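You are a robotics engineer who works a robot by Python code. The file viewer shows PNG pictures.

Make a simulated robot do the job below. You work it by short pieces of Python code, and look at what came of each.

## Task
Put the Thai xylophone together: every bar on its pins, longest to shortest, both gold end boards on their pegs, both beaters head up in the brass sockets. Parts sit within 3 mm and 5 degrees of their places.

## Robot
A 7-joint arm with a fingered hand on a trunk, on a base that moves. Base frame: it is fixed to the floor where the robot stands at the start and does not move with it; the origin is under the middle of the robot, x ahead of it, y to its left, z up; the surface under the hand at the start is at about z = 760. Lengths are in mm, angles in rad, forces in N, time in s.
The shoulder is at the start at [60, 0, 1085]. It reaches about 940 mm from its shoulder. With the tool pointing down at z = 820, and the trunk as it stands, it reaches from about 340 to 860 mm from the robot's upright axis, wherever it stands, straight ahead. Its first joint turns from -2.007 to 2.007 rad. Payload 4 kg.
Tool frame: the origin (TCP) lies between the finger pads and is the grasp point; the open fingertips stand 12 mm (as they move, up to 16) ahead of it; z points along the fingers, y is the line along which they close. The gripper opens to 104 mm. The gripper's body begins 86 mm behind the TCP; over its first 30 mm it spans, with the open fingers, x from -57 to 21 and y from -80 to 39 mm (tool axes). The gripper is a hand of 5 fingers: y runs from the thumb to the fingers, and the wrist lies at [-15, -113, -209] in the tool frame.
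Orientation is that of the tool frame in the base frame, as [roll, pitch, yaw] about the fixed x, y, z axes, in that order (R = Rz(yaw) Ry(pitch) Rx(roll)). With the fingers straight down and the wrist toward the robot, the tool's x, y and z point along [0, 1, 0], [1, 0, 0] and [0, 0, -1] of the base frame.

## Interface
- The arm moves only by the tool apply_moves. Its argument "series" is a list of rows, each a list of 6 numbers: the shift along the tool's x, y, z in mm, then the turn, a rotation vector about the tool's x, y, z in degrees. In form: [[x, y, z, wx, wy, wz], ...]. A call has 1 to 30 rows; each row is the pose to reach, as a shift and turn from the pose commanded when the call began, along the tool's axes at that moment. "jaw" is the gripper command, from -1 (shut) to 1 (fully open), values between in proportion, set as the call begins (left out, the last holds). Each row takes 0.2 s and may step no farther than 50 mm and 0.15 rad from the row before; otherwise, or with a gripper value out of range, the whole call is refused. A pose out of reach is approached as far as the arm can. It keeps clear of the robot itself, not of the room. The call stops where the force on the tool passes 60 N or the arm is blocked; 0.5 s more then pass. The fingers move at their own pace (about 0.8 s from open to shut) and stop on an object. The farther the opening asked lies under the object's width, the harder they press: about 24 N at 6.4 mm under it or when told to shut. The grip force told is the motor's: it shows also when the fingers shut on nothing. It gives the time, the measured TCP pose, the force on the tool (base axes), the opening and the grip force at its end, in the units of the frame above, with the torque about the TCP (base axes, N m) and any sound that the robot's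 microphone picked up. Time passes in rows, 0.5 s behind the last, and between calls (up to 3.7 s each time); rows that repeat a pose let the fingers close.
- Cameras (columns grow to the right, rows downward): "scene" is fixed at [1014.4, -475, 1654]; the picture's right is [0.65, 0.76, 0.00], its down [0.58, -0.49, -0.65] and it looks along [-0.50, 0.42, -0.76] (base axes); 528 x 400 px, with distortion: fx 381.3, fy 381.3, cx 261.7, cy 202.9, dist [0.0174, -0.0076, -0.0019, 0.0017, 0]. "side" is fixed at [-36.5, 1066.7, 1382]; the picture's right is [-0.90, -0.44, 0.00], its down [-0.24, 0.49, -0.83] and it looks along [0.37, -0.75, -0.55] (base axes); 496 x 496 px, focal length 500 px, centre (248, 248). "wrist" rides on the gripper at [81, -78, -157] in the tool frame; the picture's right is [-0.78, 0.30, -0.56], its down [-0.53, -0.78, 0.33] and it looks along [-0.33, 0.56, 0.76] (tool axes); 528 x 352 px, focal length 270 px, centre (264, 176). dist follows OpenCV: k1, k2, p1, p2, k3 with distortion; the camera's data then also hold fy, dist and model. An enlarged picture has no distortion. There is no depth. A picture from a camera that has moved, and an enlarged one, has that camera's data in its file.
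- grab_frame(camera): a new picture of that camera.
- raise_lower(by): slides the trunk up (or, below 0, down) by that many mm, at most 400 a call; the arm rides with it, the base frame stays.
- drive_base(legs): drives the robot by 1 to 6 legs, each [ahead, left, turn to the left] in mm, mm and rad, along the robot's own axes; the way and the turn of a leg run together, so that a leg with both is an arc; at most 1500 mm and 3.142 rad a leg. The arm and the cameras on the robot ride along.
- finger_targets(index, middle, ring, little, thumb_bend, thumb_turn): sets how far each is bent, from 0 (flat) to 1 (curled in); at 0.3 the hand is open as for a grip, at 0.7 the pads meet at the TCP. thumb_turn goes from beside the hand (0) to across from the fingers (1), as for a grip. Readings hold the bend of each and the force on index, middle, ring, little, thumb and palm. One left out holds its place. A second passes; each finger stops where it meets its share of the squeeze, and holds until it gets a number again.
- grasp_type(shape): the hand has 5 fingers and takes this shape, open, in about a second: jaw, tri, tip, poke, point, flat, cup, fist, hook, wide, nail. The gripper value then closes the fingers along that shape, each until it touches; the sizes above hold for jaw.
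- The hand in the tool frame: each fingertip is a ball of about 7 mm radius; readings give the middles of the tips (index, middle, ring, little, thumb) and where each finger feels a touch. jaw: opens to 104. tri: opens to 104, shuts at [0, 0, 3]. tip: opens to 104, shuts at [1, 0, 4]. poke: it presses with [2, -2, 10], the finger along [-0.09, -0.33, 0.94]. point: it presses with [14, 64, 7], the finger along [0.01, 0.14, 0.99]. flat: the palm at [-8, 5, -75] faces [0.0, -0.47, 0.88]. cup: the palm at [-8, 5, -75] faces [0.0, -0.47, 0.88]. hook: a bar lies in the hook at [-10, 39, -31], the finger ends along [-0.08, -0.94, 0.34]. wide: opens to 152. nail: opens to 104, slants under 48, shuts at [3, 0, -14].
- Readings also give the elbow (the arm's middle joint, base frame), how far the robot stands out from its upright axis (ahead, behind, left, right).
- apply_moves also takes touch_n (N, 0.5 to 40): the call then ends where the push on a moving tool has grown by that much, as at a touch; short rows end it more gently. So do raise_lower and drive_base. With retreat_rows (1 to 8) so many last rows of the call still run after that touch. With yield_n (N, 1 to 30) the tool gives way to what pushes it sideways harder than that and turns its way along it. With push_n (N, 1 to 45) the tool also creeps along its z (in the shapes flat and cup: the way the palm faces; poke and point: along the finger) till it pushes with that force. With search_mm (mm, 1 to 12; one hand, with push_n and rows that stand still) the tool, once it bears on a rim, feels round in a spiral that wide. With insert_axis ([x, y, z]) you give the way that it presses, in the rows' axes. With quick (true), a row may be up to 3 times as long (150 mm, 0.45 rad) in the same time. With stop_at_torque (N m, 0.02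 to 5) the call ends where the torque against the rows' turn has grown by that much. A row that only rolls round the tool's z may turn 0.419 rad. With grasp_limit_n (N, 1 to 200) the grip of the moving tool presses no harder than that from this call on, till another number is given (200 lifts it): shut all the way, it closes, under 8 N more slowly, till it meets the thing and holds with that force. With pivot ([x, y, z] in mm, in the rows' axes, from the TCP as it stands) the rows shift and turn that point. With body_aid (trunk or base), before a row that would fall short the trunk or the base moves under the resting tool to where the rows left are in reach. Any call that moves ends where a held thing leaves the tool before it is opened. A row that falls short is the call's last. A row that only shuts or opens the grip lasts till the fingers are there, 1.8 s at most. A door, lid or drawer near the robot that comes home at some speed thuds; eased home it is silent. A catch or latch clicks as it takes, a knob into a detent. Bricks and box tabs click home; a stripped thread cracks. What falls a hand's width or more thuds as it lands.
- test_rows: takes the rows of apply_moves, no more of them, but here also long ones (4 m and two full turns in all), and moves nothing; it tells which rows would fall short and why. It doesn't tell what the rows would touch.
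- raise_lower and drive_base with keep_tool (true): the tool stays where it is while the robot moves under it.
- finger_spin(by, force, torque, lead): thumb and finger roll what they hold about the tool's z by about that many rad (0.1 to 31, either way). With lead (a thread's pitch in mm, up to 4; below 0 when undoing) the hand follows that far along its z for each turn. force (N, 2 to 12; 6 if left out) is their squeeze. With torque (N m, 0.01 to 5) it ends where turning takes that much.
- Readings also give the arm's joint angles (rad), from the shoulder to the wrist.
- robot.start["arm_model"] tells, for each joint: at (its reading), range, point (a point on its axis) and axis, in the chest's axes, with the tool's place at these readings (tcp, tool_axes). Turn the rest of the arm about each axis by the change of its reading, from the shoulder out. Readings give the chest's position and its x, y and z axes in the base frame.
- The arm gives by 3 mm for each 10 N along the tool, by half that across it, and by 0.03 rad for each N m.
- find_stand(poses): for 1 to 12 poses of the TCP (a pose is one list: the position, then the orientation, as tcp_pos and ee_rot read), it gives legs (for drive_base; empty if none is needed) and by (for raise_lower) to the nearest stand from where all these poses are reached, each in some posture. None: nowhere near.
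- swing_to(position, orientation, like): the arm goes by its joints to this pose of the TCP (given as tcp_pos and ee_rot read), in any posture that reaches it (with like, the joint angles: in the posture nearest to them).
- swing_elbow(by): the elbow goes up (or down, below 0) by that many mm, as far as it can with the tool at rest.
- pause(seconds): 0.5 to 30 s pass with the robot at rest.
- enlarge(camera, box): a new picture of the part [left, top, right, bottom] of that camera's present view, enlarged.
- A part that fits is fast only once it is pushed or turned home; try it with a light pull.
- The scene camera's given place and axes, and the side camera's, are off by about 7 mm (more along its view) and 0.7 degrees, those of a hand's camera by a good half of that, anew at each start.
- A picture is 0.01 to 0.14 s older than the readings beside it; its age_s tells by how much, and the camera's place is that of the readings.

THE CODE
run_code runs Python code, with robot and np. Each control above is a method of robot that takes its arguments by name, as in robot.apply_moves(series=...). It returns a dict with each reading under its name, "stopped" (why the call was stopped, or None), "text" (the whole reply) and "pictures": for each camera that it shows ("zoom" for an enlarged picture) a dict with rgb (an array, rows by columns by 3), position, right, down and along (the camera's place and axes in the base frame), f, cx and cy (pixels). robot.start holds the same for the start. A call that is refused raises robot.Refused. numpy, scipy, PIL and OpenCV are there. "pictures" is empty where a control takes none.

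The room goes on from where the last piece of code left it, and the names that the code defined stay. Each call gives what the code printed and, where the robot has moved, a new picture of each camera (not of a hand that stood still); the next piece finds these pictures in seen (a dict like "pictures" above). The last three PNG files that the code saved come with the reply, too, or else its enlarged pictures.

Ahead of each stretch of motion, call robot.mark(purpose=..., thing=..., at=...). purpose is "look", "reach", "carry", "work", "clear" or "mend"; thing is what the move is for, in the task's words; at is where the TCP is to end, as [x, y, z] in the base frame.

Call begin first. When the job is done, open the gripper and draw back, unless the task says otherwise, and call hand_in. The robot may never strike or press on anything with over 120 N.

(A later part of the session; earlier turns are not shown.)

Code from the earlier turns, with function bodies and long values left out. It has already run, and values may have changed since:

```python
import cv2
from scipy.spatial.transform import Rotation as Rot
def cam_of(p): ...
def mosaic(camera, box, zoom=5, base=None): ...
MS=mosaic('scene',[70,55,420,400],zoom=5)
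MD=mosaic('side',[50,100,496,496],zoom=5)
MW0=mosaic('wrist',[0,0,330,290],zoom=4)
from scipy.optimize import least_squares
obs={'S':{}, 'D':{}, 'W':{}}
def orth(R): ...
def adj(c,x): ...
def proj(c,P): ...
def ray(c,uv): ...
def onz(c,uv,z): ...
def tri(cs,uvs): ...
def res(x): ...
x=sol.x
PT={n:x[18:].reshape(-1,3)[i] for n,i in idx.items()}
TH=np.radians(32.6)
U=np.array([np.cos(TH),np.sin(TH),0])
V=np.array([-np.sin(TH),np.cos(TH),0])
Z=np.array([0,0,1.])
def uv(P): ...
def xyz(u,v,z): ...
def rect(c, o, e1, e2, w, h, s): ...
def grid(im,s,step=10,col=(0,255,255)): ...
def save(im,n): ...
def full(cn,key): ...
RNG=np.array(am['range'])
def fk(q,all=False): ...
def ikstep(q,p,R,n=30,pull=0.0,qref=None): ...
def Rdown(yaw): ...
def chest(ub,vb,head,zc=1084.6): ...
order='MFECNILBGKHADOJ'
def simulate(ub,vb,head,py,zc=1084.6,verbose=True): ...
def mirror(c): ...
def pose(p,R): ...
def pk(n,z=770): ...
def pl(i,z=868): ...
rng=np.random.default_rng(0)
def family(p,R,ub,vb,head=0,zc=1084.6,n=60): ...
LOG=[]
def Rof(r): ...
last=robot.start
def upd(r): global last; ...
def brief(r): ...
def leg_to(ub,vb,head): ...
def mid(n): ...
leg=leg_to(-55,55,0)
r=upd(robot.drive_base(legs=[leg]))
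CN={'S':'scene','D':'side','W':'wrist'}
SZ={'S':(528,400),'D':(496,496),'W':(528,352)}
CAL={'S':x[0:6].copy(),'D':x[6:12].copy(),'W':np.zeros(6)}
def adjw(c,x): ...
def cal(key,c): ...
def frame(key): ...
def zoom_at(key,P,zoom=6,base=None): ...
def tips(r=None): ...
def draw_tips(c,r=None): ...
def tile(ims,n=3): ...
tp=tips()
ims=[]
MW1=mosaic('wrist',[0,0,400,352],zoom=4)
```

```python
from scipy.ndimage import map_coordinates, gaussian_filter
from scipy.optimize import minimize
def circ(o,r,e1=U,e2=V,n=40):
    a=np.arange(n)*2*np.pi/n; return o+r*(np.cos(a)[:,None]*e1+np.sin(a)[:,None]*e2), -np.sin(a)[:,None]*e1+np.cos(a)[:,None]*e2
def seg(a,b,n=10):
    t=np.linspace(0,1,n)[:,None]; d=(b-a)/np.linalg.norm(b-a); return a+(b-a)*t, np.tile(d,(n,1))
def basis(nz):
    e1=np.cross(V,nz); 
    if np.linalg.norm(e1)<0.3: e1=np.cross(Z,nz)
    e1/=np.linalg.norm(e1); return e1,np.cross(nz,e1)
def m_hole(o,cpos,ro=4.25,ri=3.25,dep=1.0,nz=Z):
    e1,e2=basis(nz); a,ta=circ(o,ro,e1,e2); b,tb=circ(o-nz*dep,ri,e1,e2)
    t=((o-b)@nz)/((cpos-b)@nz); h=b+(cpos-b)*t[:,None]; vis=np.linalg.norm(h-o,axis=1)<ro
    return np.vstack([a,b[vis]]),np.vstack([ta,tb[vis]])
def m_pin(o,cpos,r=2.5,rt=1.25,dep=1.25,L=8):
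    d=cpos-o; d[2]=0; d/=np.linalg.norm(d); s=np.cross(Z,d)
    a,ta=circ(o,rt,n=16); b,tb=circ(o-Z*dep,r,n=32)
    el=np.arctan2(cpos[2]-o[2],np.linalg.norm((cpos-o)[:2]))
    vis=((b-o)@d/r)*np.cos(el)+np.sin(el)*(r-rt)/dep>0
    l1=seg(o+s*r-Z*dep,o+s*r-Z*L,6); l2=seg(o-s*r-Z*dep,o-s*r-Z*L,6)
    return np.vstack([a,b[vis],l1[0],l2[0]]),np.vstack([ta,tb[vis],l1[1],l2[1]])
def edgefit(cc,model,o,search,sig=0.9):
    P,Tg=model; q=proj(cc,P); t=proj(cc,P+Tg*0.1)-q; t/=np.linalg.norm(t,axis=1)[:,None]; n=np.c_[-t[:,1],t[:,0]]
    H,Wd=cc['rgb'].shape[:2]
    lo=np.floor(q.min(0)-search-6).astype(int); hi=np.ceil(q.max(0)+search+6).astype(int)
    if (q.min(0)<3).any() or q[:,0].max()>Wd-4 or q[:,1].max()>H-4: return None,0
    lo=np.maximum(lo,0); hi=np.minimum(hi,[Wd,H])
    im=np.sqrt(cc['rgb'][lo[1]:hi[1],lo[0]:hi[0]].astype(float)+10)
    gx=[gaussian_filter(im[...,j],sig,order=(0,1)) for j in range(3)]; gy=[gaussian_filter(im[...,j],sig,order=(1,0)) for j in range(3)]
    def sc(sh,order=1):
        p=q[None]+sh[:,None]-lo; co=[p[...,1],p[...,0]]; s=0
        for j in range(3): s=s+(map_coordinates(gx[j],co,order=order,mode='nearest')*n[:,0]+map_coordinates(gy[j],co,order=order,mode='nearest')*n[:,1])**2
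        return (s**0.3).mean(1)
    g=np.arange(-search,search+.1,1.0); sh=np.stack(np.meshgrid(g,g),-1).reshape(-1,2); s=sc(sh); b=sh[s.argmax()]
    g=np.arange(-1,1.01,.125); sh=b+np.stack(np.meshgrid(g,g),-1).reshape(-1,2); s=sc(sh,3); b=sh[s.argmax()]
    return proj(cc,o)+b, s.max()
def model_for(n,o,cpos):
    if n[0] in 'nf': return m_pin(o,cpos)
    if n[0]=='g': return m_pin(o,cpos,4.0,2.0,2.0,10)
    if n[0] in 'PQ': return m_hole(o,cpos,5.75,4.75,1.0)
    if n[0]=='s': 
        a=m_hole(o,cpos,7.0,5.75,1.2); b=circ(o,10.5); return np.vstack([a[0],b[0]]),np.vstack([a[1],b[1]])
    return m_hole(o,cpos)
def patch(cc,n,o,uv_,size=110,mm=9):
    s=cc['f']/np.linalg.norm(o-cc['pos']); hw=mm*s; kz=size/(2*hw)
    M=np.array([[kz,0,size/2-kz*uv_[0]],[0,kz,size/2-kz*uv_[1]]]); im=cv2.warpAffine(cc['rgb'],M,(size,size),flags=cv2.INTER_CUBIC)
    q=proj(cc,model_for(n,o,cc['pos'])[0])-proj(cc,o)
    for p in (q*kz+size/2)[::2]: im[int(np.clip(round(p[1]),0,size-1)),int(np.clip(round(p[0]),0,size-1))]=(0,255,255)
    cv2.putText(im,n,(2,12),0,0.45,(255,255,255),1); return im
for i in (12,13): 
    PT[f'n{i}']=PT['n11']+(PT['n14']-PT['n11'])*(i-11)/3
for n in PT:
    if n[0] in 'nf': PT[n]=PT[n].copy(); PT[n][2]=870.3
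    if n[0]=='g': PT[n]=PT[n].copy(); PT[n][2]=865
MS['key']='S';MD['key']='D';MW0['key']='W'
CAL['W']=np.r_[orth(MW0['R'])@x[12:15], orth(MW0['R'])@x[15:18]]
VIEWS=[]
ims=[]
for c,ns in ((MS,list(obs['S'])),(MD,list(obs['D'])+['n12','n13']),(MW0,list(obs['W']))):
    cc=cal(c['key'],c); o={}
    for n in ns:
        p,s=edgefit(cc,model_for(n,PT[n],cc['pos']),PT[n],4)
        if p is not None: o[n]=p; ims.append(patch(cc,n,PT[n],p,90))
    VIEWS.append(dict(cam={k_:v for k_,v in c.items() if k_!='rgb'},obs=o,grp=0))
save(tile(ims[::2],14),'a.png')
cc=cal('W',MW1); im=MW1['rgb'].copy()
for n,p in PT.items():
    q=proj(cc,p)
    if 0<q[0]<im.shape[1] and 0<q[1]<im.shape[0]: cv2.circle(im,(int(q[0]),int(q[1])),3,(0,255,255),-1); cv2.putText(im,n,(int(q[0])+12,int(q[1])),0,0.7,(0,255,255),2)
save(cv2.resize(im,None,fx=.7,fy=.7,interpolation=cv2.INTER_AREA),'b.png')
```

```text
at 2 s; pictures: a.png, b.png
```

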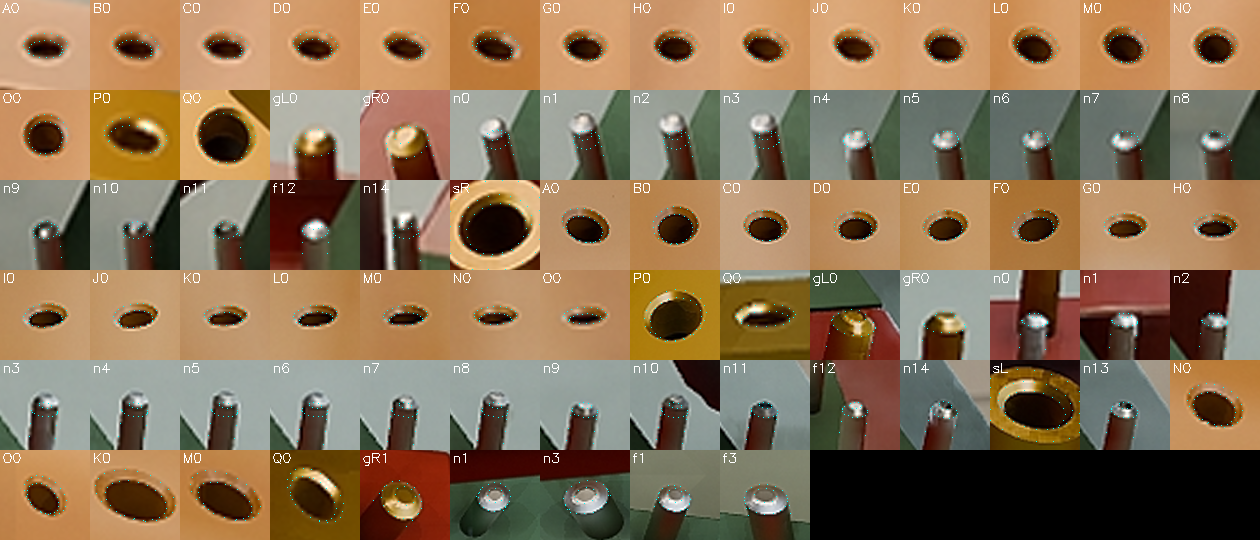

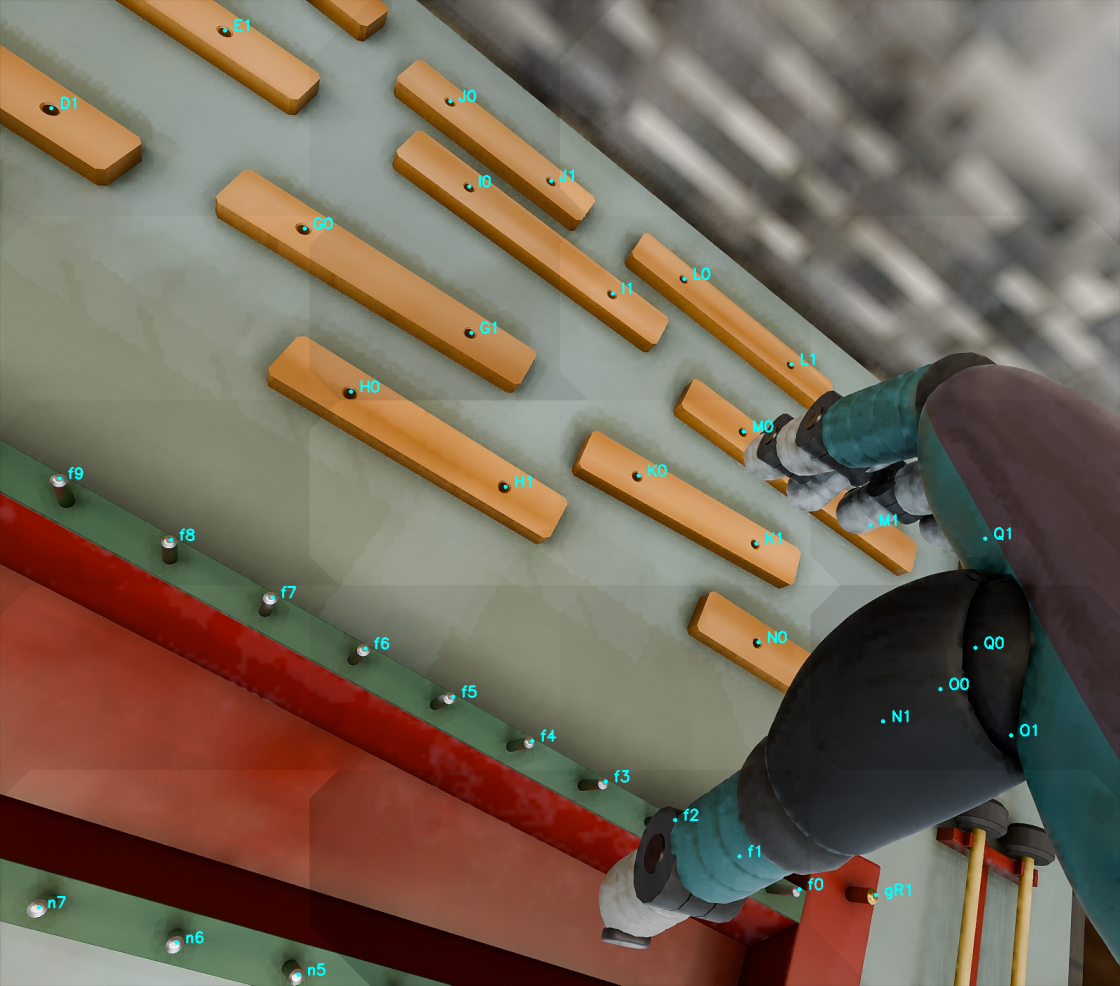

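```python
SLOT={n:14-j for j,n in enumerate(order)}
LEN=lambda i:152+7*i
SEP=lambda i:0.56*LEN(i)
def detect(c,ns,search=6,show=None):
    cc=cal(c['key'],c); o={}
    for n in ns:
        p,s=edgefit(cc,model_for(n,PT[n],cc['pos']),PT[n],search)
        if p is not None:
            o[n]=p
            if show is not None: show.append(patch(cc,n,PT[n],p,90))
    return o
def addview(c,o,grp): VIEWS.append(dict(cam={k_:v for k_,v in c.items() if k_!='rgb'},obs=o,grp=grp))
ims=[]
addview(MW1,detect(MW1,'D1 E1 J0 J1 I0 I1 G0 G1 H0 H1 K0 K1 L0 L1 M0 N0 f9 f8 f7 f6 f5 f4 f3 f0 gR1 n7 n6 n5'.split(),7,ims),1)
save(tile(ims,14),'a.png')
OBJ=list(order)+['P','Q']
def points(g):
    fc=g[0]*U+g[1]*V; a=TH+g[2]; e1=np.array([np.cos(a),np.sin(a),0]); e2=np.cross(Z,e1); P={}
    for i in range(15):
        c_=fc+e2*40*(i-7)+Z*g[3]; P[f'n{i}']=c_-e1*SEP(i)/2; P[f'f{i}']=c_+e1*SEP(i)/2
    for s,sg in (('L',1),('R',-1)):
        c_=fc+e2*sg*g[4]+Z*g[5]; P[f'g{s}0']=c_-e1*58; P[f'g{s}1']=c_+e1*58; P['s'+s]=fc+e2*sg*g[6]+Z*g[7]
    for j,n in enumerate(OBJ):
        u_,v_,a=g[10+3*j:13+3*j]; d=np.cos(a)*U+np.sin(a)*V; h=SEP(SLOT[n])/2 if n in SLOT else 58
        c_=xyz(u_,v_,g[8] if n in SLOT else g[9]); P[n+'0']=c_+d*h; P[n+'1']=c_-d*h
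    return P
G=[239.3,-106.7,0.003,870.3,335,865,395,817,774.5,773]
for n in OBJ:
    m=uv(mid(n)); d=uv(PT[n+'0']-PT[n+'1']); G+=[m[0],m[1],np.arctan2(d[1],d[0])]
G=np.array(G); GN={}
def viewcam(v,C,GN):
    c=v['cam']
    if c['key']!='W': return adj(c,C[c['key']])
    return adj(adjw(c,C['W']),GN.get(v['grp'],np.zeros(6)))
def BA(verbose=True):
    global G,PT,GN
    gs=sorted({v['grp'] for v in VIEWS if v['cam']['key']=='W'}); ng=len(G)
    def unpack(x): return dict(S=x[0:6],D=x[6:12],W=x[12:18]),x[18:18+ng],{g_:x[18+ng+6*j:24+ng+6*j] for j,g_ in enumerate(gs)}
    def res(x,det=False):
        C,g,gn=unpack(x); P=points(g); r=[]
        for v in VIEWS:
            ns=list(v['obs']); cc=viewcam(v,C,gn); X=np.array([P[n] for n in ns])
            e=proj(cc,X)-np.array([v['obs'][n] for n in ns])
            dist=np.linalg.norm(X-cc['pos'],axis=1)
            if v['cam']['key']=='W': sg=np.maximum(0.5,0.1*cc['f']/dist)
            else: sg=np.array([0.5 if n[0] not in 'nfgs' else 1.2 for n in ns])
            e=e/sg[:,None]
            if det: print(v['cam']['key'],v['grp'],len(ns),'med %.2f'%np.median(np.linalg.norm(e,axis=1)),[n for n,a in zip(ns,e) if np.linalg.norm(a)>3])
            e=e.ravel(); r.append(np.sign(e)*np.sqrt(4*np.log1p(e**2/4)))
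        r+=[x[0:3]/6,x[3:6]/0.009,x[6:9]/6,x[9:12]/0.009,x[12:15]/3,x[15:18]/0.006]
        for g_ in gs:
            # pose noise of the reading, about the TCP
            r+=[gn[g_][:3]/0.6,gn[g_][3:]/0.002]
        return np.concatenate(r)
    x0=np.r_[CAL['S'],CAL['D'],CAL['W'],G,np.concatenate([GN.get(g_,np.zeros(6)) for g_ in gs])]
    s=least_squares(res,x0,x_scale='jac',max_nfev=30)
    C,G,GN=unpack(s.x); CAL.update(C); PT=points(G)
    if verbose:
        res(s.x,True); sd=np.sqrt(np.diag(np.linalg.inv(s.jac.T@s.jac)))
        for k_ in C: print(k_,C[k_][:3],C[k_][3:]*1000)
        print('W sd',sd[12:15],sd[15:18]*1000); print('G',G[:10],'yaw %.3f'%np.degrees(G[2]),'sd',sd[18:28])
        for g_ in gs: print(g_,GN[g_][:3],GN[g_][3:]*1000)
BA()
for n in OBJ:
    j=OBJ.index(n); print(n,G[10+3*j:12+3*j],'%.2f'%np.degrees(G[12+3*j]),end=' | ')
```

```text
S 0 68 med 0.29 ['n0', 'n1', 'n2', 'n3', 'sL']
D 0 69 med 0.23 ['n4', 'n5', 'n6', 'n8']
W 0 20 med 0.44 []
W 1 27 med 0.25 []
S [ 1.61 -2.49  3.14] [ 3.18 10.24  0.27]
D [ 1.02 -3.43 -0.51] [-1.36  6.2   3.74]
W [-0.37 -0.76  0.93] [3.83 1.43 1.  ]
W sd [1.81 1.58 2.06] [2.07 1.73 2.45]
G [ 239.8  -107.5     0.    870.26  334.93  865.38  394.9   816.15  774.19  772.09] yaw 0.219 sd [1.36 1.49 0.   2.47 0.15 2.48 0.25 2.5  2.48 2.49]
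0 [-0.07 -0.08 -0.56] [ 0.98 -0.4   0.35]
1 [0.04 0.13 0.53] [-0.74 -0.54 -0.25]
M [ 588.71 -374.19] 89.65 | F [699.72 193.16] 89.74 | E [599.17 180.85] 93.80 | C [418.4  241.52] 90.22 | N [ 437.53 -437.31] 89.10 | I [ 622.59 -103.45] 90.12 | L [ 683.32 -263.58] 89.34 | B [525.85 393.85] 93.60 | G [517.35 -46.66] 93.02 | K [ 503.52 -295.24] 94.46 | H [ 438.32 -119.68] 90.32 | A [284.37 381.67] 179.58 | D [487.37 174.35] 90.19 | O [ 489.27 -596.52] 90.28 | J [677.97 -39.53] 90.04 | P [645.86 440.59] 173.87 | Q [ 603.34 -582.99] -177.00 |
at 2 s; pictures: a.png
```

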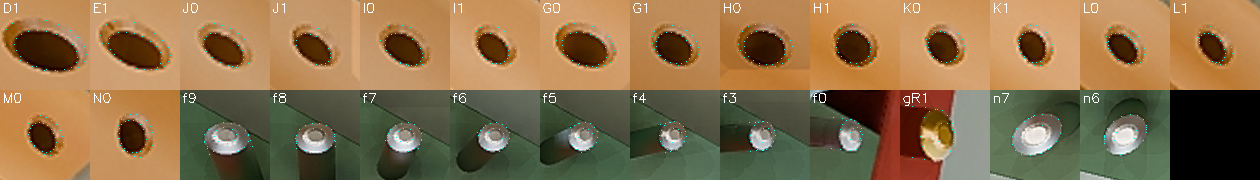

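```python
from scipy.spatial.transform import Slerp
def meas(r=None):
    r=r or last; return np.array(r['tcp_pos'],float),Rof(r)
CMD=meas()
def rows_from(poses,base=None):
    p0,R0=base or CMD
    return [[float(a) for a in np.r_[R0.T@(p-p0),np.degrees(Rot.from_matrix(R0.T@R).as_rotvec())]] for p,R in poses]
def dense(wps,blend=60,step=1.0):
    # polyline with rounded corners; blend: mm per corner (scalar or list)
    wps=[np.asarray(w,float) for w in wps]; n=len(wps); bl=[blend]*n if np.isscalar(blend) else [0]+list(blend)+[0]
    out=[wps[0]]
    def line(a,b):
        m=max(int(np.linalg.norm(b-a)/step),1); out.extend(a+(b-a)*t for t in np.linspace(0,1,m+1)[1:])
    for i in range(1,n-1):
        a,b,c=wps[i-1:i+2]; la,lc=np.linalg.norm(b-a),np.linalg.norm(c-b)
        bi=bl[i] if not np.isscalar(bl[i]) else (bl[i],bl[i])
        ra=min(bi[0],la*(0.5 if i>1 else 1.0)); rc=min(bi[1],lc*(0.5 if i<n-2 else 1.0))
        s=b+(a-b)*ra/la; e=b+(c-b)*rc/lc; line(out[-1],s)
        m=max(int((ra+rc)/step),2); out.extend((1-t)**2*s+2*t*(1-t)*b+t*t*e for t in np.linspace(0,1,m+1)[1:])
    line(out[-1],wps[-1]); P=np.array(out); keep=np.r_[True,np.linalg.norm(np.diff(P,axis=0),axis=1)>1e-6]; return P[keep]
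def plan(wps,R1,blend=60,rot=(0.05,0.95),vmax=46,wmax=0.135,v0=12,v1=8,acc=14,start=None,Rfun=None):
    p0,R0=start or CMD; P=dense([p0]+list(wps),blend); ds=np.linalg.norm(np.diff(P,axis=0),axis=1); s=np.r_[0,np.cumsum(ds)]; L=s[-1]
    a,b=[(r_*L if 0<=r_<=1 else (r_ if r_>1 else L+r_)) for r_ in rot]
    t=np.clip((s-a)/max(b-a,1e-6),0,1); e=0.2
    w=np.where(t<e,t*t/(2*e),np.where(t>1-e,1-e-(1-t)**2/(2*e),t-e/2))/(1-e)
    rv=Rot.from_matrix(R0.T@R1).as_rotvec(); ang=np.linalg.norm(rv)
    Rf=Rfun or (lambda w_: R0@Rot.from_rotvec(rv*w_).as_matrix())
    if Rfun: ang=max(np.linalg.norm(Rot.from_matrix(Rf(w_).T@Rf(w_+.02)).as_rotvec()) for w_ in np.arange(0,.99,.02))*50
    v=np.minimum(vmax,wmax/np.maximum(np.abs(np.diff(w))*ang/ds,1e-9))
    v[0]=min(v[0],v0*0.6); v[-1]=min(v[-1],v1*0.6)
    for i in range(1,len(v)): v[i]=min(v[i],np.sqrt(v[i-1]**2+2*acc*ds[i]))
    for i in range(len(v)-2,-1,-1): v[i]=min(v[i],np.sqrt(v[i+1]**2+2*acc*0.6*ds[i]))
    T=np.r_[0,np.cumsum(ds/v)]; N=int(np.ceil(T[-1])); tt=np.linspace(0,T[-1],N+1)[1:]
    return [(np.array([np.interp(t_,T,P[:,j]) for j in range(3)]),Rf(np.interp(t_,T,w))) for t_ in tt]
def run(poses,gain=0.5,quiet=False,**kw):
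    global CMD
    r=upd(robot.apply_moves(series=rows_from(poses),**kw)); pm,Rm=meas(r)
    if r['stopped'] is None:
        pc,Rc=poses[-1]; dp=pm-pc; dr=Rot.from_matrix(Rm@Rc.T).as_rotvec()
        if not quiet: print('rows',len(poses),'err uvz',uv(dp),'mrad',uv(dr)*1000)
        CMD=(pc+gain*dp,Rot.from_rotvec(gain*dr).as_matrix()@Rc)
    else: CMD=(pm,Rm); print('STOPPED',r['stopped'])
    if not quiet: brief(r)
    return r
def test(poses):
    r=robot.test_rows(series=rows_from(poses)); return r['text']
def barpose(n):
    j=OBJ.index(n); return G[10+3*j],G[11+3*j],np.degrees(G[12+3*j])
FY=lambda:np.degrees(G[2])
def slotxy(i,z): p=(PT[f'n{i}']+PT[f'f{i}'])/2; return np.r_[p[:2],z]
def jawv(w): return float(2*w/104-1)
ps=[]
for j,n in enumerate('MFEC'):
    u_,v_,a=barpose(n); i=14-j
    ps+=[(xyz(u_,v_,860),Rdown(a-90)),(xyz(u_,v_,778),Rdown(a-90)),(xyz(u_,v_,900),Rdown(a-90)),(slotxy(i,910),Rdown(90)),(slotxy(i,876),Rdown(90))]
print(test(ps[:15]))
print(test(ps[:5]+ps[15:]))
```

```text
every row is in reach
fingertips at the last pose, as now bent (base frame): [[115.0, 252.0, 873.0], [129.0, 262.0, 872.0], [143.0, 271.0, 876.0], [157.0, 277.0, 895.0], [184.0, 157.0, 874.0]]
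every row is in reach
fingertips at the last pose, as now bent (base frame): [[137.0, 218.0, 873.0], [151.0, 228.0, 872.0], [165.0, 238.0, 876.0], [179.0, 244.0, 895.0], [205.0, 123.0, 874.0]]
at 2 s; pictures: scene, wrist, side
```

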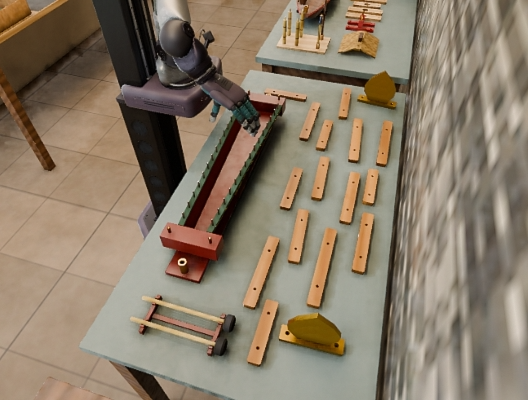

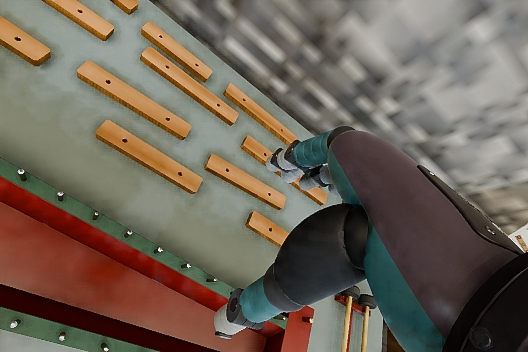

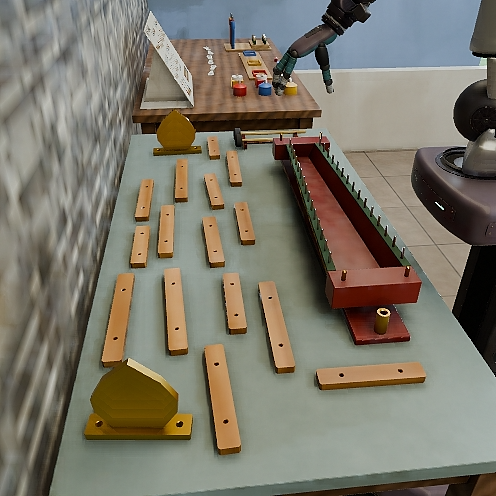

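```python
u_,v_,a=barpose('M')
robot.mark(purpose='reach',thing='longest bar',at=[float(t) for t in xyz(u_,v_,778)])
r=upd(robot.grasp_type(shape='tri')); print(r['fingertips'],r['bend']); brief(r)
ps=plan([xyz(u_,v_,880),xyz(u_,v_,805)],Rdown(a-90),blend=[(200,70)])
r=run(ps,jaw=jawv(46)); print(r['text'])
```

```text
[[8.8, 58.5, 3.1], [-8.9, 58.4, 4.1], [-24.8, -8.1, -49.3], [-37.4, -8.1, -53.1], [0.1, -59.3, 2.0]] [0.31, 0.3, 0.92, 0.91, 0.3, 0.97]
t 3.0 stop None uvz [ 292.32 -211.28 1055.4 ] yaw 0.07 zax [  -0.3   -0.3 -100. ] F [-0.1  0.4  0. ] w 102.0 gf 0.3 q [ 0.52  0.08 -0.53  2.   -2.34 -0.88  1.63] elb [  31.   42. 1432.] 
rows 13 err uvz [ 0.57 -0.29  0.5 ] mrad [-2.    0.42  1.28]
t 6.8 stop None uvz [ 589.28 -374.48  805.5 ] yaw -0.27 zax [  -0.    -0.2 -100. ] F [ 0.5  1.  -0.4] w 45.9 gf 0.0 q [ 0.62  1.31 -0.36  0.78 -2.03 -0.8   1.8 ] elb [ 281. -142. 1177.] 
time: 6.8
tcp_pos: [698.2, 2.0, 805.5]
ee_rot: [3.142, 0.002, 2.135]
wrist_force: [-0.1, 1.1, -0.4]
torque: [-0.02, 0.0, 0.0]
grip_width: 45.9
gripper_force: 0.0
shape: tri
bend: [0.53, 0.53, 0.95, 0.96, 0.52, 1.0]
finger forces: [0.0, 0.0, 0.1, 0.0, 0.0, 0.0]
fingertips: [[9.5, 30.8, 4.4], [-9.2, 30.0, 2.8], [-25.2, -7.7, -55.3], [-35.8, -7.8, -61.8], [0.0, -30.4, 2.1]]
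joint angles: [0.625, 1.311, -0.361, 0.782, -2.028, -0.799, 1.803]
elbow: [313.2, 31.9, 1177.1]
joints allow a turn about the tool's z of: [0.873, -0.349]
trunk travel left (down, up): [-665.0, 325.0]
robot x, y, heading: [-75.7, 15.6, 0.575]
stands out: [707.0, 276.0, 276.0, 498.0]
chest position: [-73.5, 18.4, 1085.0]
chest axes: [[0.8415, 0.5403, -0.0019], [-0.5403, 0.8415, 0.0009], [0.0021, 0.0003, 1.0]]
at 7 s; pictures: scene, wrist, side
```

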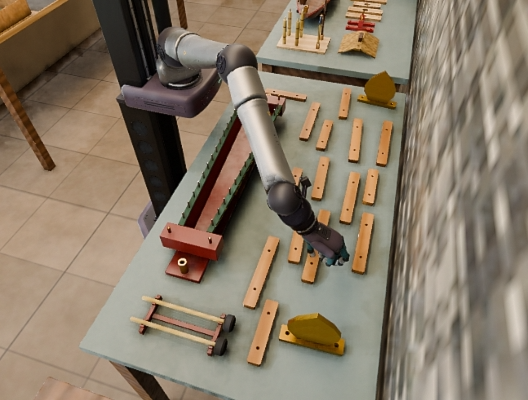

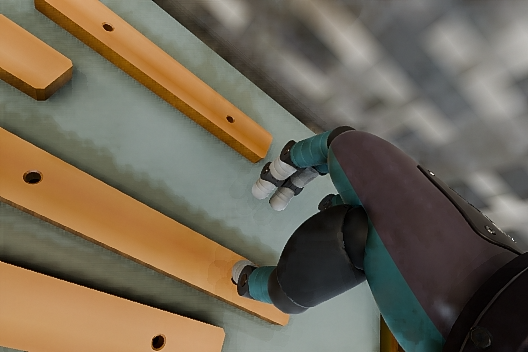

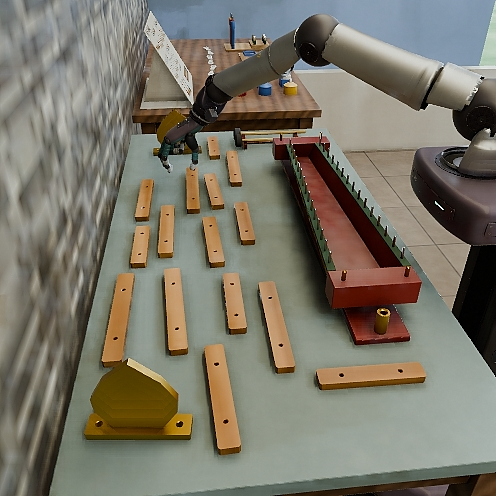

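```python
def wview(ns,grp,zoom=4,search=8,show=None):
    b=frame('W'); cs={}
    for n in ns:
        c=zoom_at('W',PT[n],zoom,b); o=detect(c,[n],search,show)
        if o: addview(c,o,grp)
ims=[]; wview(['M0','K1','L0','L1'],2,show=ims,search=12)
BA()
tp=tips(); im2=[]
for key in 'SDW':
    im2.append(draw_tips(zoom_at(key,np.array(last['tcp_pos']),6 if key!='W' else 2.5)))
save(tile(im2),'a.png'); save(tile([cv2.resize(i,None,fx=2,fy=2) for i in ims],6),'b.png'); print(barpose('M'))
```

```text
S 0 68 med 0.29 ['n0', 'n1', 'n2', 'n3', 'sL']
D 0 69 med 0.25 ['n4', 'n5', 'n6', 'n8']
W 0 20 med 0.45 []
W 1 27 med 0.27 []
W 2 1 med 33.16 ['M0']
W 2 1 med 0.18 []
W 2 1 med 0.06 []
W 2 1 med 0.11 []
S [ 1.56 -2.48  3.07] [ 3.19 10.25  0.63]
D [ 0.47 -3.83 -0.57] [-1.38  6.23  4.09]
W [-0.14 -0.56  0.98] [4.41 1.4  0.46]
W sd [1.72 1.56 2.04] [1.85 1.56 1.86]
G [ 239.49 -107.63    0.    870.23  334.93  865.35  394.9   816.12  774.16  772.06] yaw 0.240 sd [1.29 1.26 0.   2.47 0.15 2.47 0.25 2.49 2.47 2.48]
0 [-0.1  -0.06 -0.58] [ 1.12 -0.06  0.01]
1 [-0.22  0.14  0.5 ] [-0.78 -0.16 -0.62]
2 [ 0.3  -0.01  0.06] [ 0.1  -0.77  0.78]
(np.float64(588.4978349988569), np.float64(-374.1829382451966), np.float64(89.65161240685278))
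at 7 s; pictures: a.png, b.png
```

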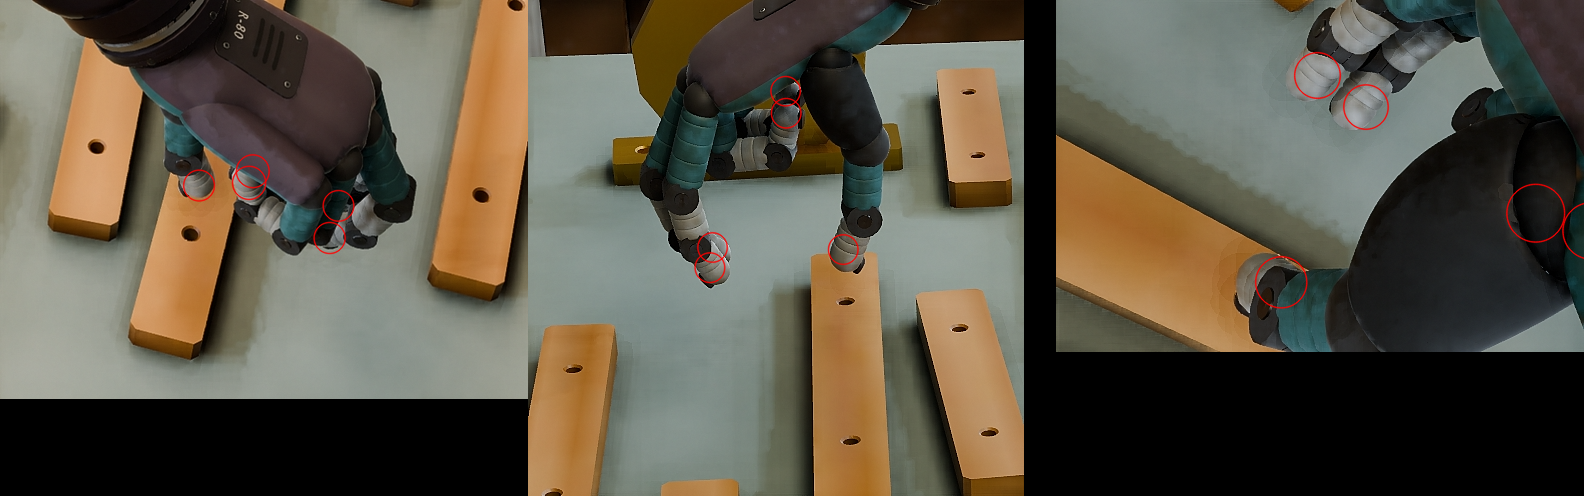

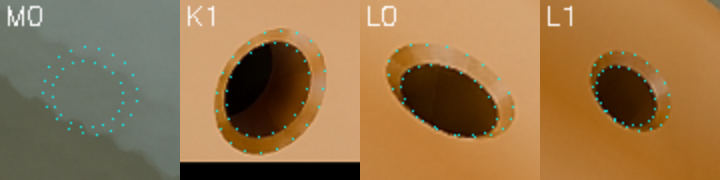

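```python
VIEWS=[v for v in VIEWS if not (v['grp']==2 and 'M0' in v['obs'])]
for v in VIEWS:
    for n in ('M0','M1'): v['obs'].pop(n,None)
MS2=mosaic('scene',[70,55,420,400],zoom=4); MS2['key']='S'
MD2=mosaic('side',[50,100,496,496],zoom=4); MD2['key']='D'
def top(c,z=774.2,s=1.0): return rect(cal(c['key'],c),xyz(420,-110,z),-V,U,1340,720,s)
a,b=top(MS),top(MS2); a2,b2=top(MD),top(MD2)
def mix(a,b): 
    o=b.copy(); o[...,0]=a[...,0]; return o
save(np.vstack([mix(a,b),mix(a2,b2)]),'a.png')
```

```text
at 7 s; pictures: a.png
```

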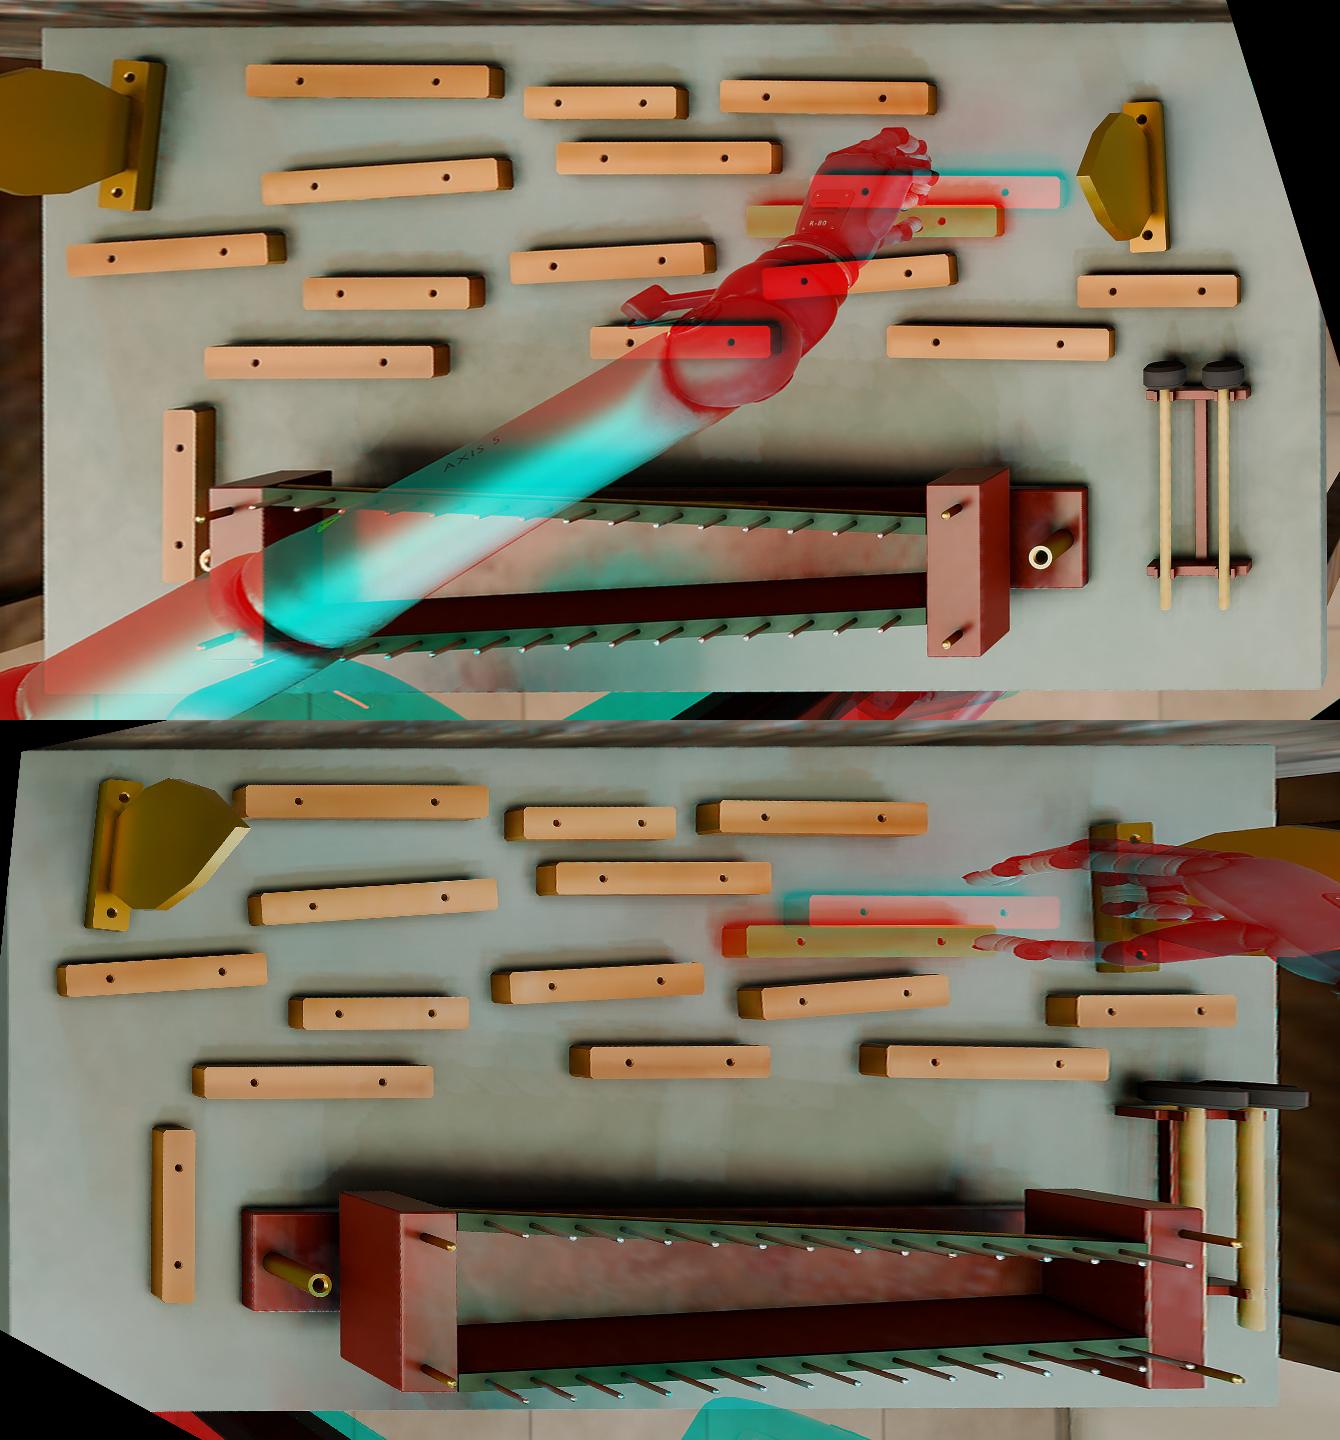

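```python
def setbar(n,u_,v_,a):
    global PT
    j=OBJ.index(n); G[10+3*j:13+3*j]=[u_,v_,np.radians(a)]; PT=points(G)
setbar('M',558.7,-311.3,89.7)
ims=[]
addview(MS2,detect(MS2,['M1'],6,ims),2); addview(MD2,detect(MD2,['M0','M1'],6,ims),2); wview(['M0'],2,show=ims,search=20)
BA(); print(barpose('M'),barpose('K'))
c=zoom_at('D',np.array(last['tcp_pos'])-Z*(-30),6); cc=cal('D',c); p,R=meas()
im=grid(rect(cc,p+Z*40,-R[:,1],Z,160,140,6),6,10)
save(im,'a.png'); save(tile([cv2.resize(i,None,fx=2,fy=2) for i in ims],6),'b.png')
```

```text
S 0 66 med 0.29 ['n0', 'n1', 'n2', 'n3', 'sL']
D 0 67 med 0.23 ['n4', 'n5', 'n6', 'n8']
W 0 18 med 0.45 []
W 1 26 med 0.29 []
W 2 1 med 0.09 []
W 2 1 med 0.03 []
W 2 1 med 0.06 []
S 2 1 med 0.05 []
D 2 2 med 0.20 []
W 2 1 med 0.03 []
S [ 1.35 -2.54  3.05] [ 3.15 10.25  0.52]
D [ 0.49 -3.8  -0.61] [-1.41  6.29  3.97]
W [-0.22 -0.55  0.9 ] [4.1  1.44 0.37]
W sd [1.72 1.56 2.04] [1.81 1.56 1.86]
G [ 239.36 -107.55    0.    870.21  334.93  865.33  394.91  816.11  774.12  772.  ] yaw 0.236 sd [1.3  1.25 0.   2.47 0.15 2.47 0.25 2.49 2.47 2.48]
0 [-0.09 -0.05 -0.58] [ 0.98 -0.05  0.06]
1 [-0.23  0.12  0.47] [-0.57 -0.21 -0.6 ]
2 [ 0.31 -0.01  0.08] [-0.02 -0.64  0.7 ]
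(np.float64(558.8019028995385), np.float64(-311.01871731222764), np.float64(90.12712601685611)) (np.float64(503.0617770760476), np.float64(-295.2076647206527), np.float64(94.47139765598983))
at 7 s; pictures: a.png, b.png
```

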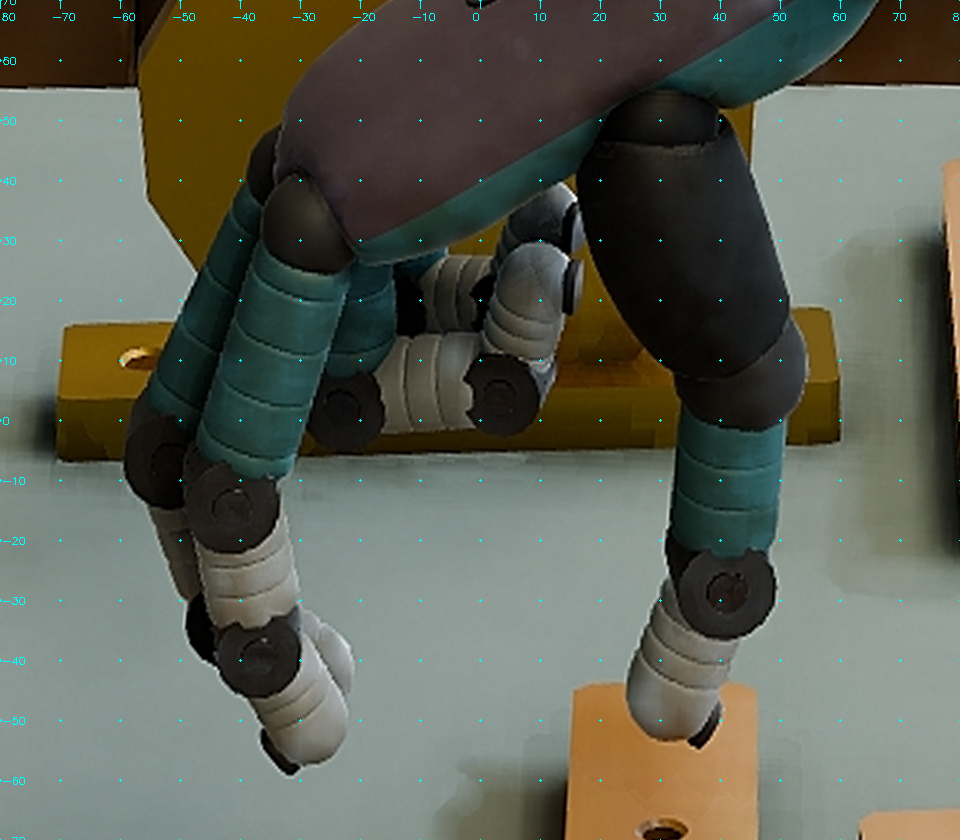

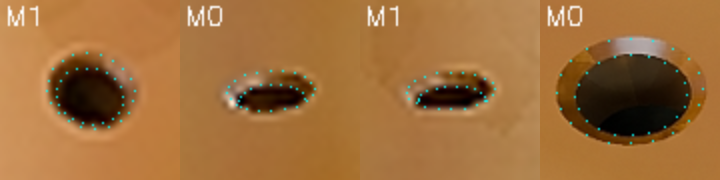

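```python
def check_bar(n,grp=None,show=None):
    # offset of the +x hole as the wrist camera sees it
    b=frame('W'); h=n+'0'; c=zoom_at('W',PT[h],4,b); cc=cal('W',c)
    p,s=edgefit(cc,model_for(h,PT[h],cc['pos']),PT[h],16)
    if show is not None: show.append(patch(cc,h,PT[h],p,140))
    d=uv(onz(cc,p,PT[h][2])-PT[h])
    if grp is not None and s>0.7 and np.linalg.norm(d)<2.5: addview(c,{h:p},grp)
    return d,s
u_,v_,a=barpose('M'); gp=xyz(u_+1.7,v_,775)
robot.mark(purpose='reach',thing='longest bar',at=[float(t) for t in gp])
r=run(plan([gp+Z*30,gp+Z*17],Rdown(a-90),blend=[(40,12)],v0=14),jaw=jawv(40)); print(r['fingertips'])
ims=[]; d,s=check_bar('M',3,ims); print(d,s)
if np.linalg.norm(d)<1.5 and s>0.6:
    r=run(plan([gp],Rdown(a-90),vmax=5,v0=8,v1=5),touch_n=5); print(r['finger forces'])
    im2=[draw_tips(zoom_at(key,np.array(last['tcp_pos']),6 if key!='W' else 2.5)) for key in 'SDW']
    save(tile(im2),'a.png')
else: save(ims[0],'a.png')
```

```text
rows 5 err uvz [-0.56  0.17  0.4 ] mrad [7.   1.61 1.01]
t 8.3 stop None uvz [ 559.94 -310.85  792.4 ] yaw 0.19 zax [  -0.2    0.7 -100. ] F [ 0.3 -0.7 -0.7] w 39.2 gf 0.1 q [ 0.57  1.16 -0.28  1.15 -1.91 -0.65  1.57] elb [ 276. -117. 1225.] 
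[[9.1, 26.2, 3.7], [-9.6, 27.2, 3.1], [-25.2, -7.7, -55.3], [-36.4, -8.2, -61.2], [-0.3, -27.8, 3.2]]
[-1.28 -0.62  0.  ] 1.4645139738740283
rows 4 err uvz [ 1.48  0.76 -1.4 ] mrad [-0.    0.59  2.01]
t 9.6 stop None uvz [ 561.98 -310.26  773.6 ] yaw 0.24 zax [  -0.1   -0.  -100. ] F [ 0.3  0.7 -0.2] w 39.2 gf 0.1 q [ 0.57  1.19 -0.26  1.14 -1.89 -0.63  1.53] elb [ 278. -118. 1214.] 
[0.1, 0.0, 0.1, 0.0, 0.0, 0.0]
at 10 s; pictures: scene, wrist, side, a.png
```

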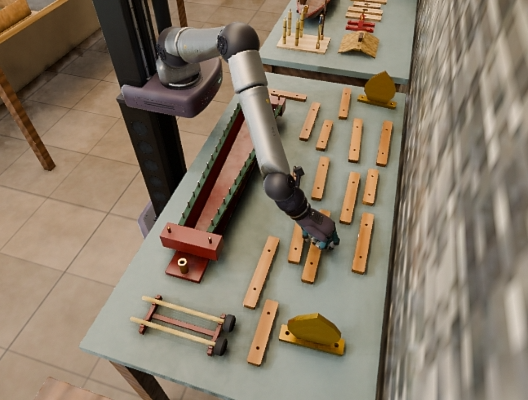

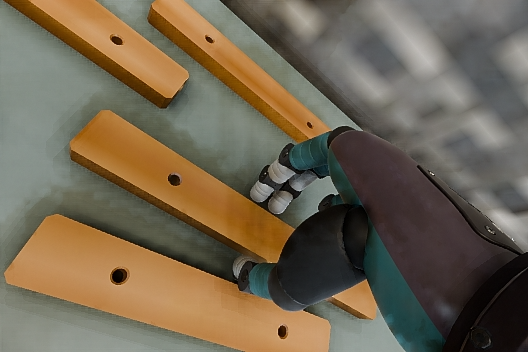

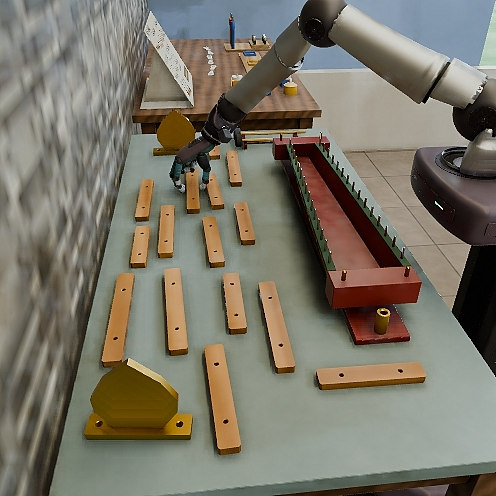

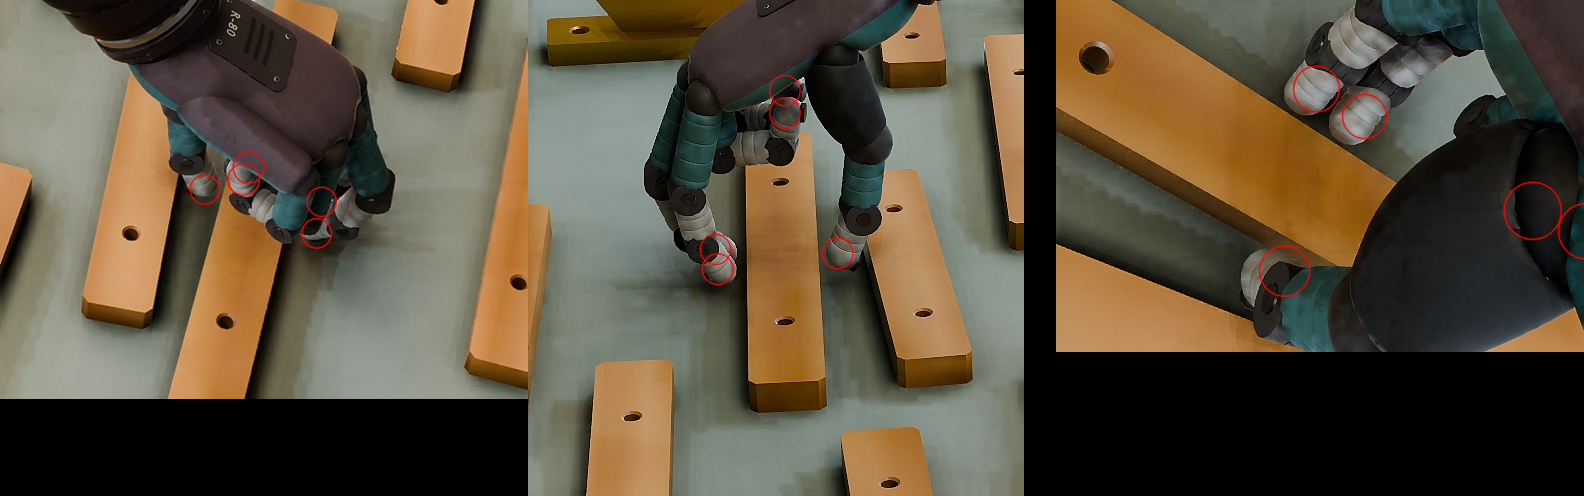

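```python
ims=[]; print(check_bar('M',4,ims))
r=run([CMD,CMD],jaw=-1,grasp_limit_n=15,gain=0.3); print(r['text'])
print(check_bar('M',None,ims))
im2=[draw_tips(zoom_at(key,np.array(last['tcp_pos']),6 if key!='W' else 2.5)) for key in 'SDW']
save(tile(im2),'a.png')
```

```text
(array([-1.54,  0.4 ,  0.  ]), np.float64(1.2306917556713426))
rows 2 err uvz [ 0.85  0.19 -0.8 ] mrad [-0.   0.3  1. ]
t 10.9 stop None uvz [ 562.09 -310.45  773.5 ] yaw 0.24 zax [  -0.1   -0.  -100. ] F [ 0.3 -0.6  0. ] w 28.5 gf 14.7 q [ 0.57  1.19 -0.26  1.14 -1.89 -0.63  1.53] elb [ 278. -118. 1214.] 
time: 10.9
tcp_pos: [640.8, 41.3, 773.5]
ee_rot: [-3.141, 0.0, 2.144]
wrist_force: [0.6, -0.3, 0.0]
mean force: [0.11, 0.09, 0.24]
torque: [0.03, -0.02, -0.01]
grip_width: 28.5
gripper_force: 14.7
shape: tri
bend: [0.6, 0.6, 0.98, 1.0, 0.58, 1.0]
finger forces: [6.2, 6.3, 0.0, 0.1, 12.4, 0.1]
fingertips: [[8.7, 20.1, 4.0], [-7.9, 19.7, 3.9], [-24.2, -6.9, -60.0], [-34.9, -7.6, -66.0], [0.7, -22.6, 2.0]]
touch: [[9.5, 15.9, 3.5], [-7.7, 14.6, 3.7], -, -, [0.6, -16.9, 3.3]]
joint angles: [0.574, 1.189, -0.264, 1.14, -1.885, -0.628, 1.532]
elbow: [298.1, 50.0, 1214.4]
joints allow a turn about the tool's z of: [1.047, -0.873]
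trunk travel left (down, up): [-665.0, 325.0]
robot x, y, heading: [-75.7, 15.6, 0.575]
stands out: [672.0, 276.0, 276.0, 430.0]
chest position: [-73.5, 18.5, 1085.0]
chest axes: [[0.8415, 0.5403, -0.0019], [-0.5403, 0.8415, 0.0008], [0.002, 0.0004, 1.0]]
(array([-0.71,  0.53,  0.  ]), np.float64(1.285252527354618))
at 11 s; pictures: scene, wrist, side, a.png
```

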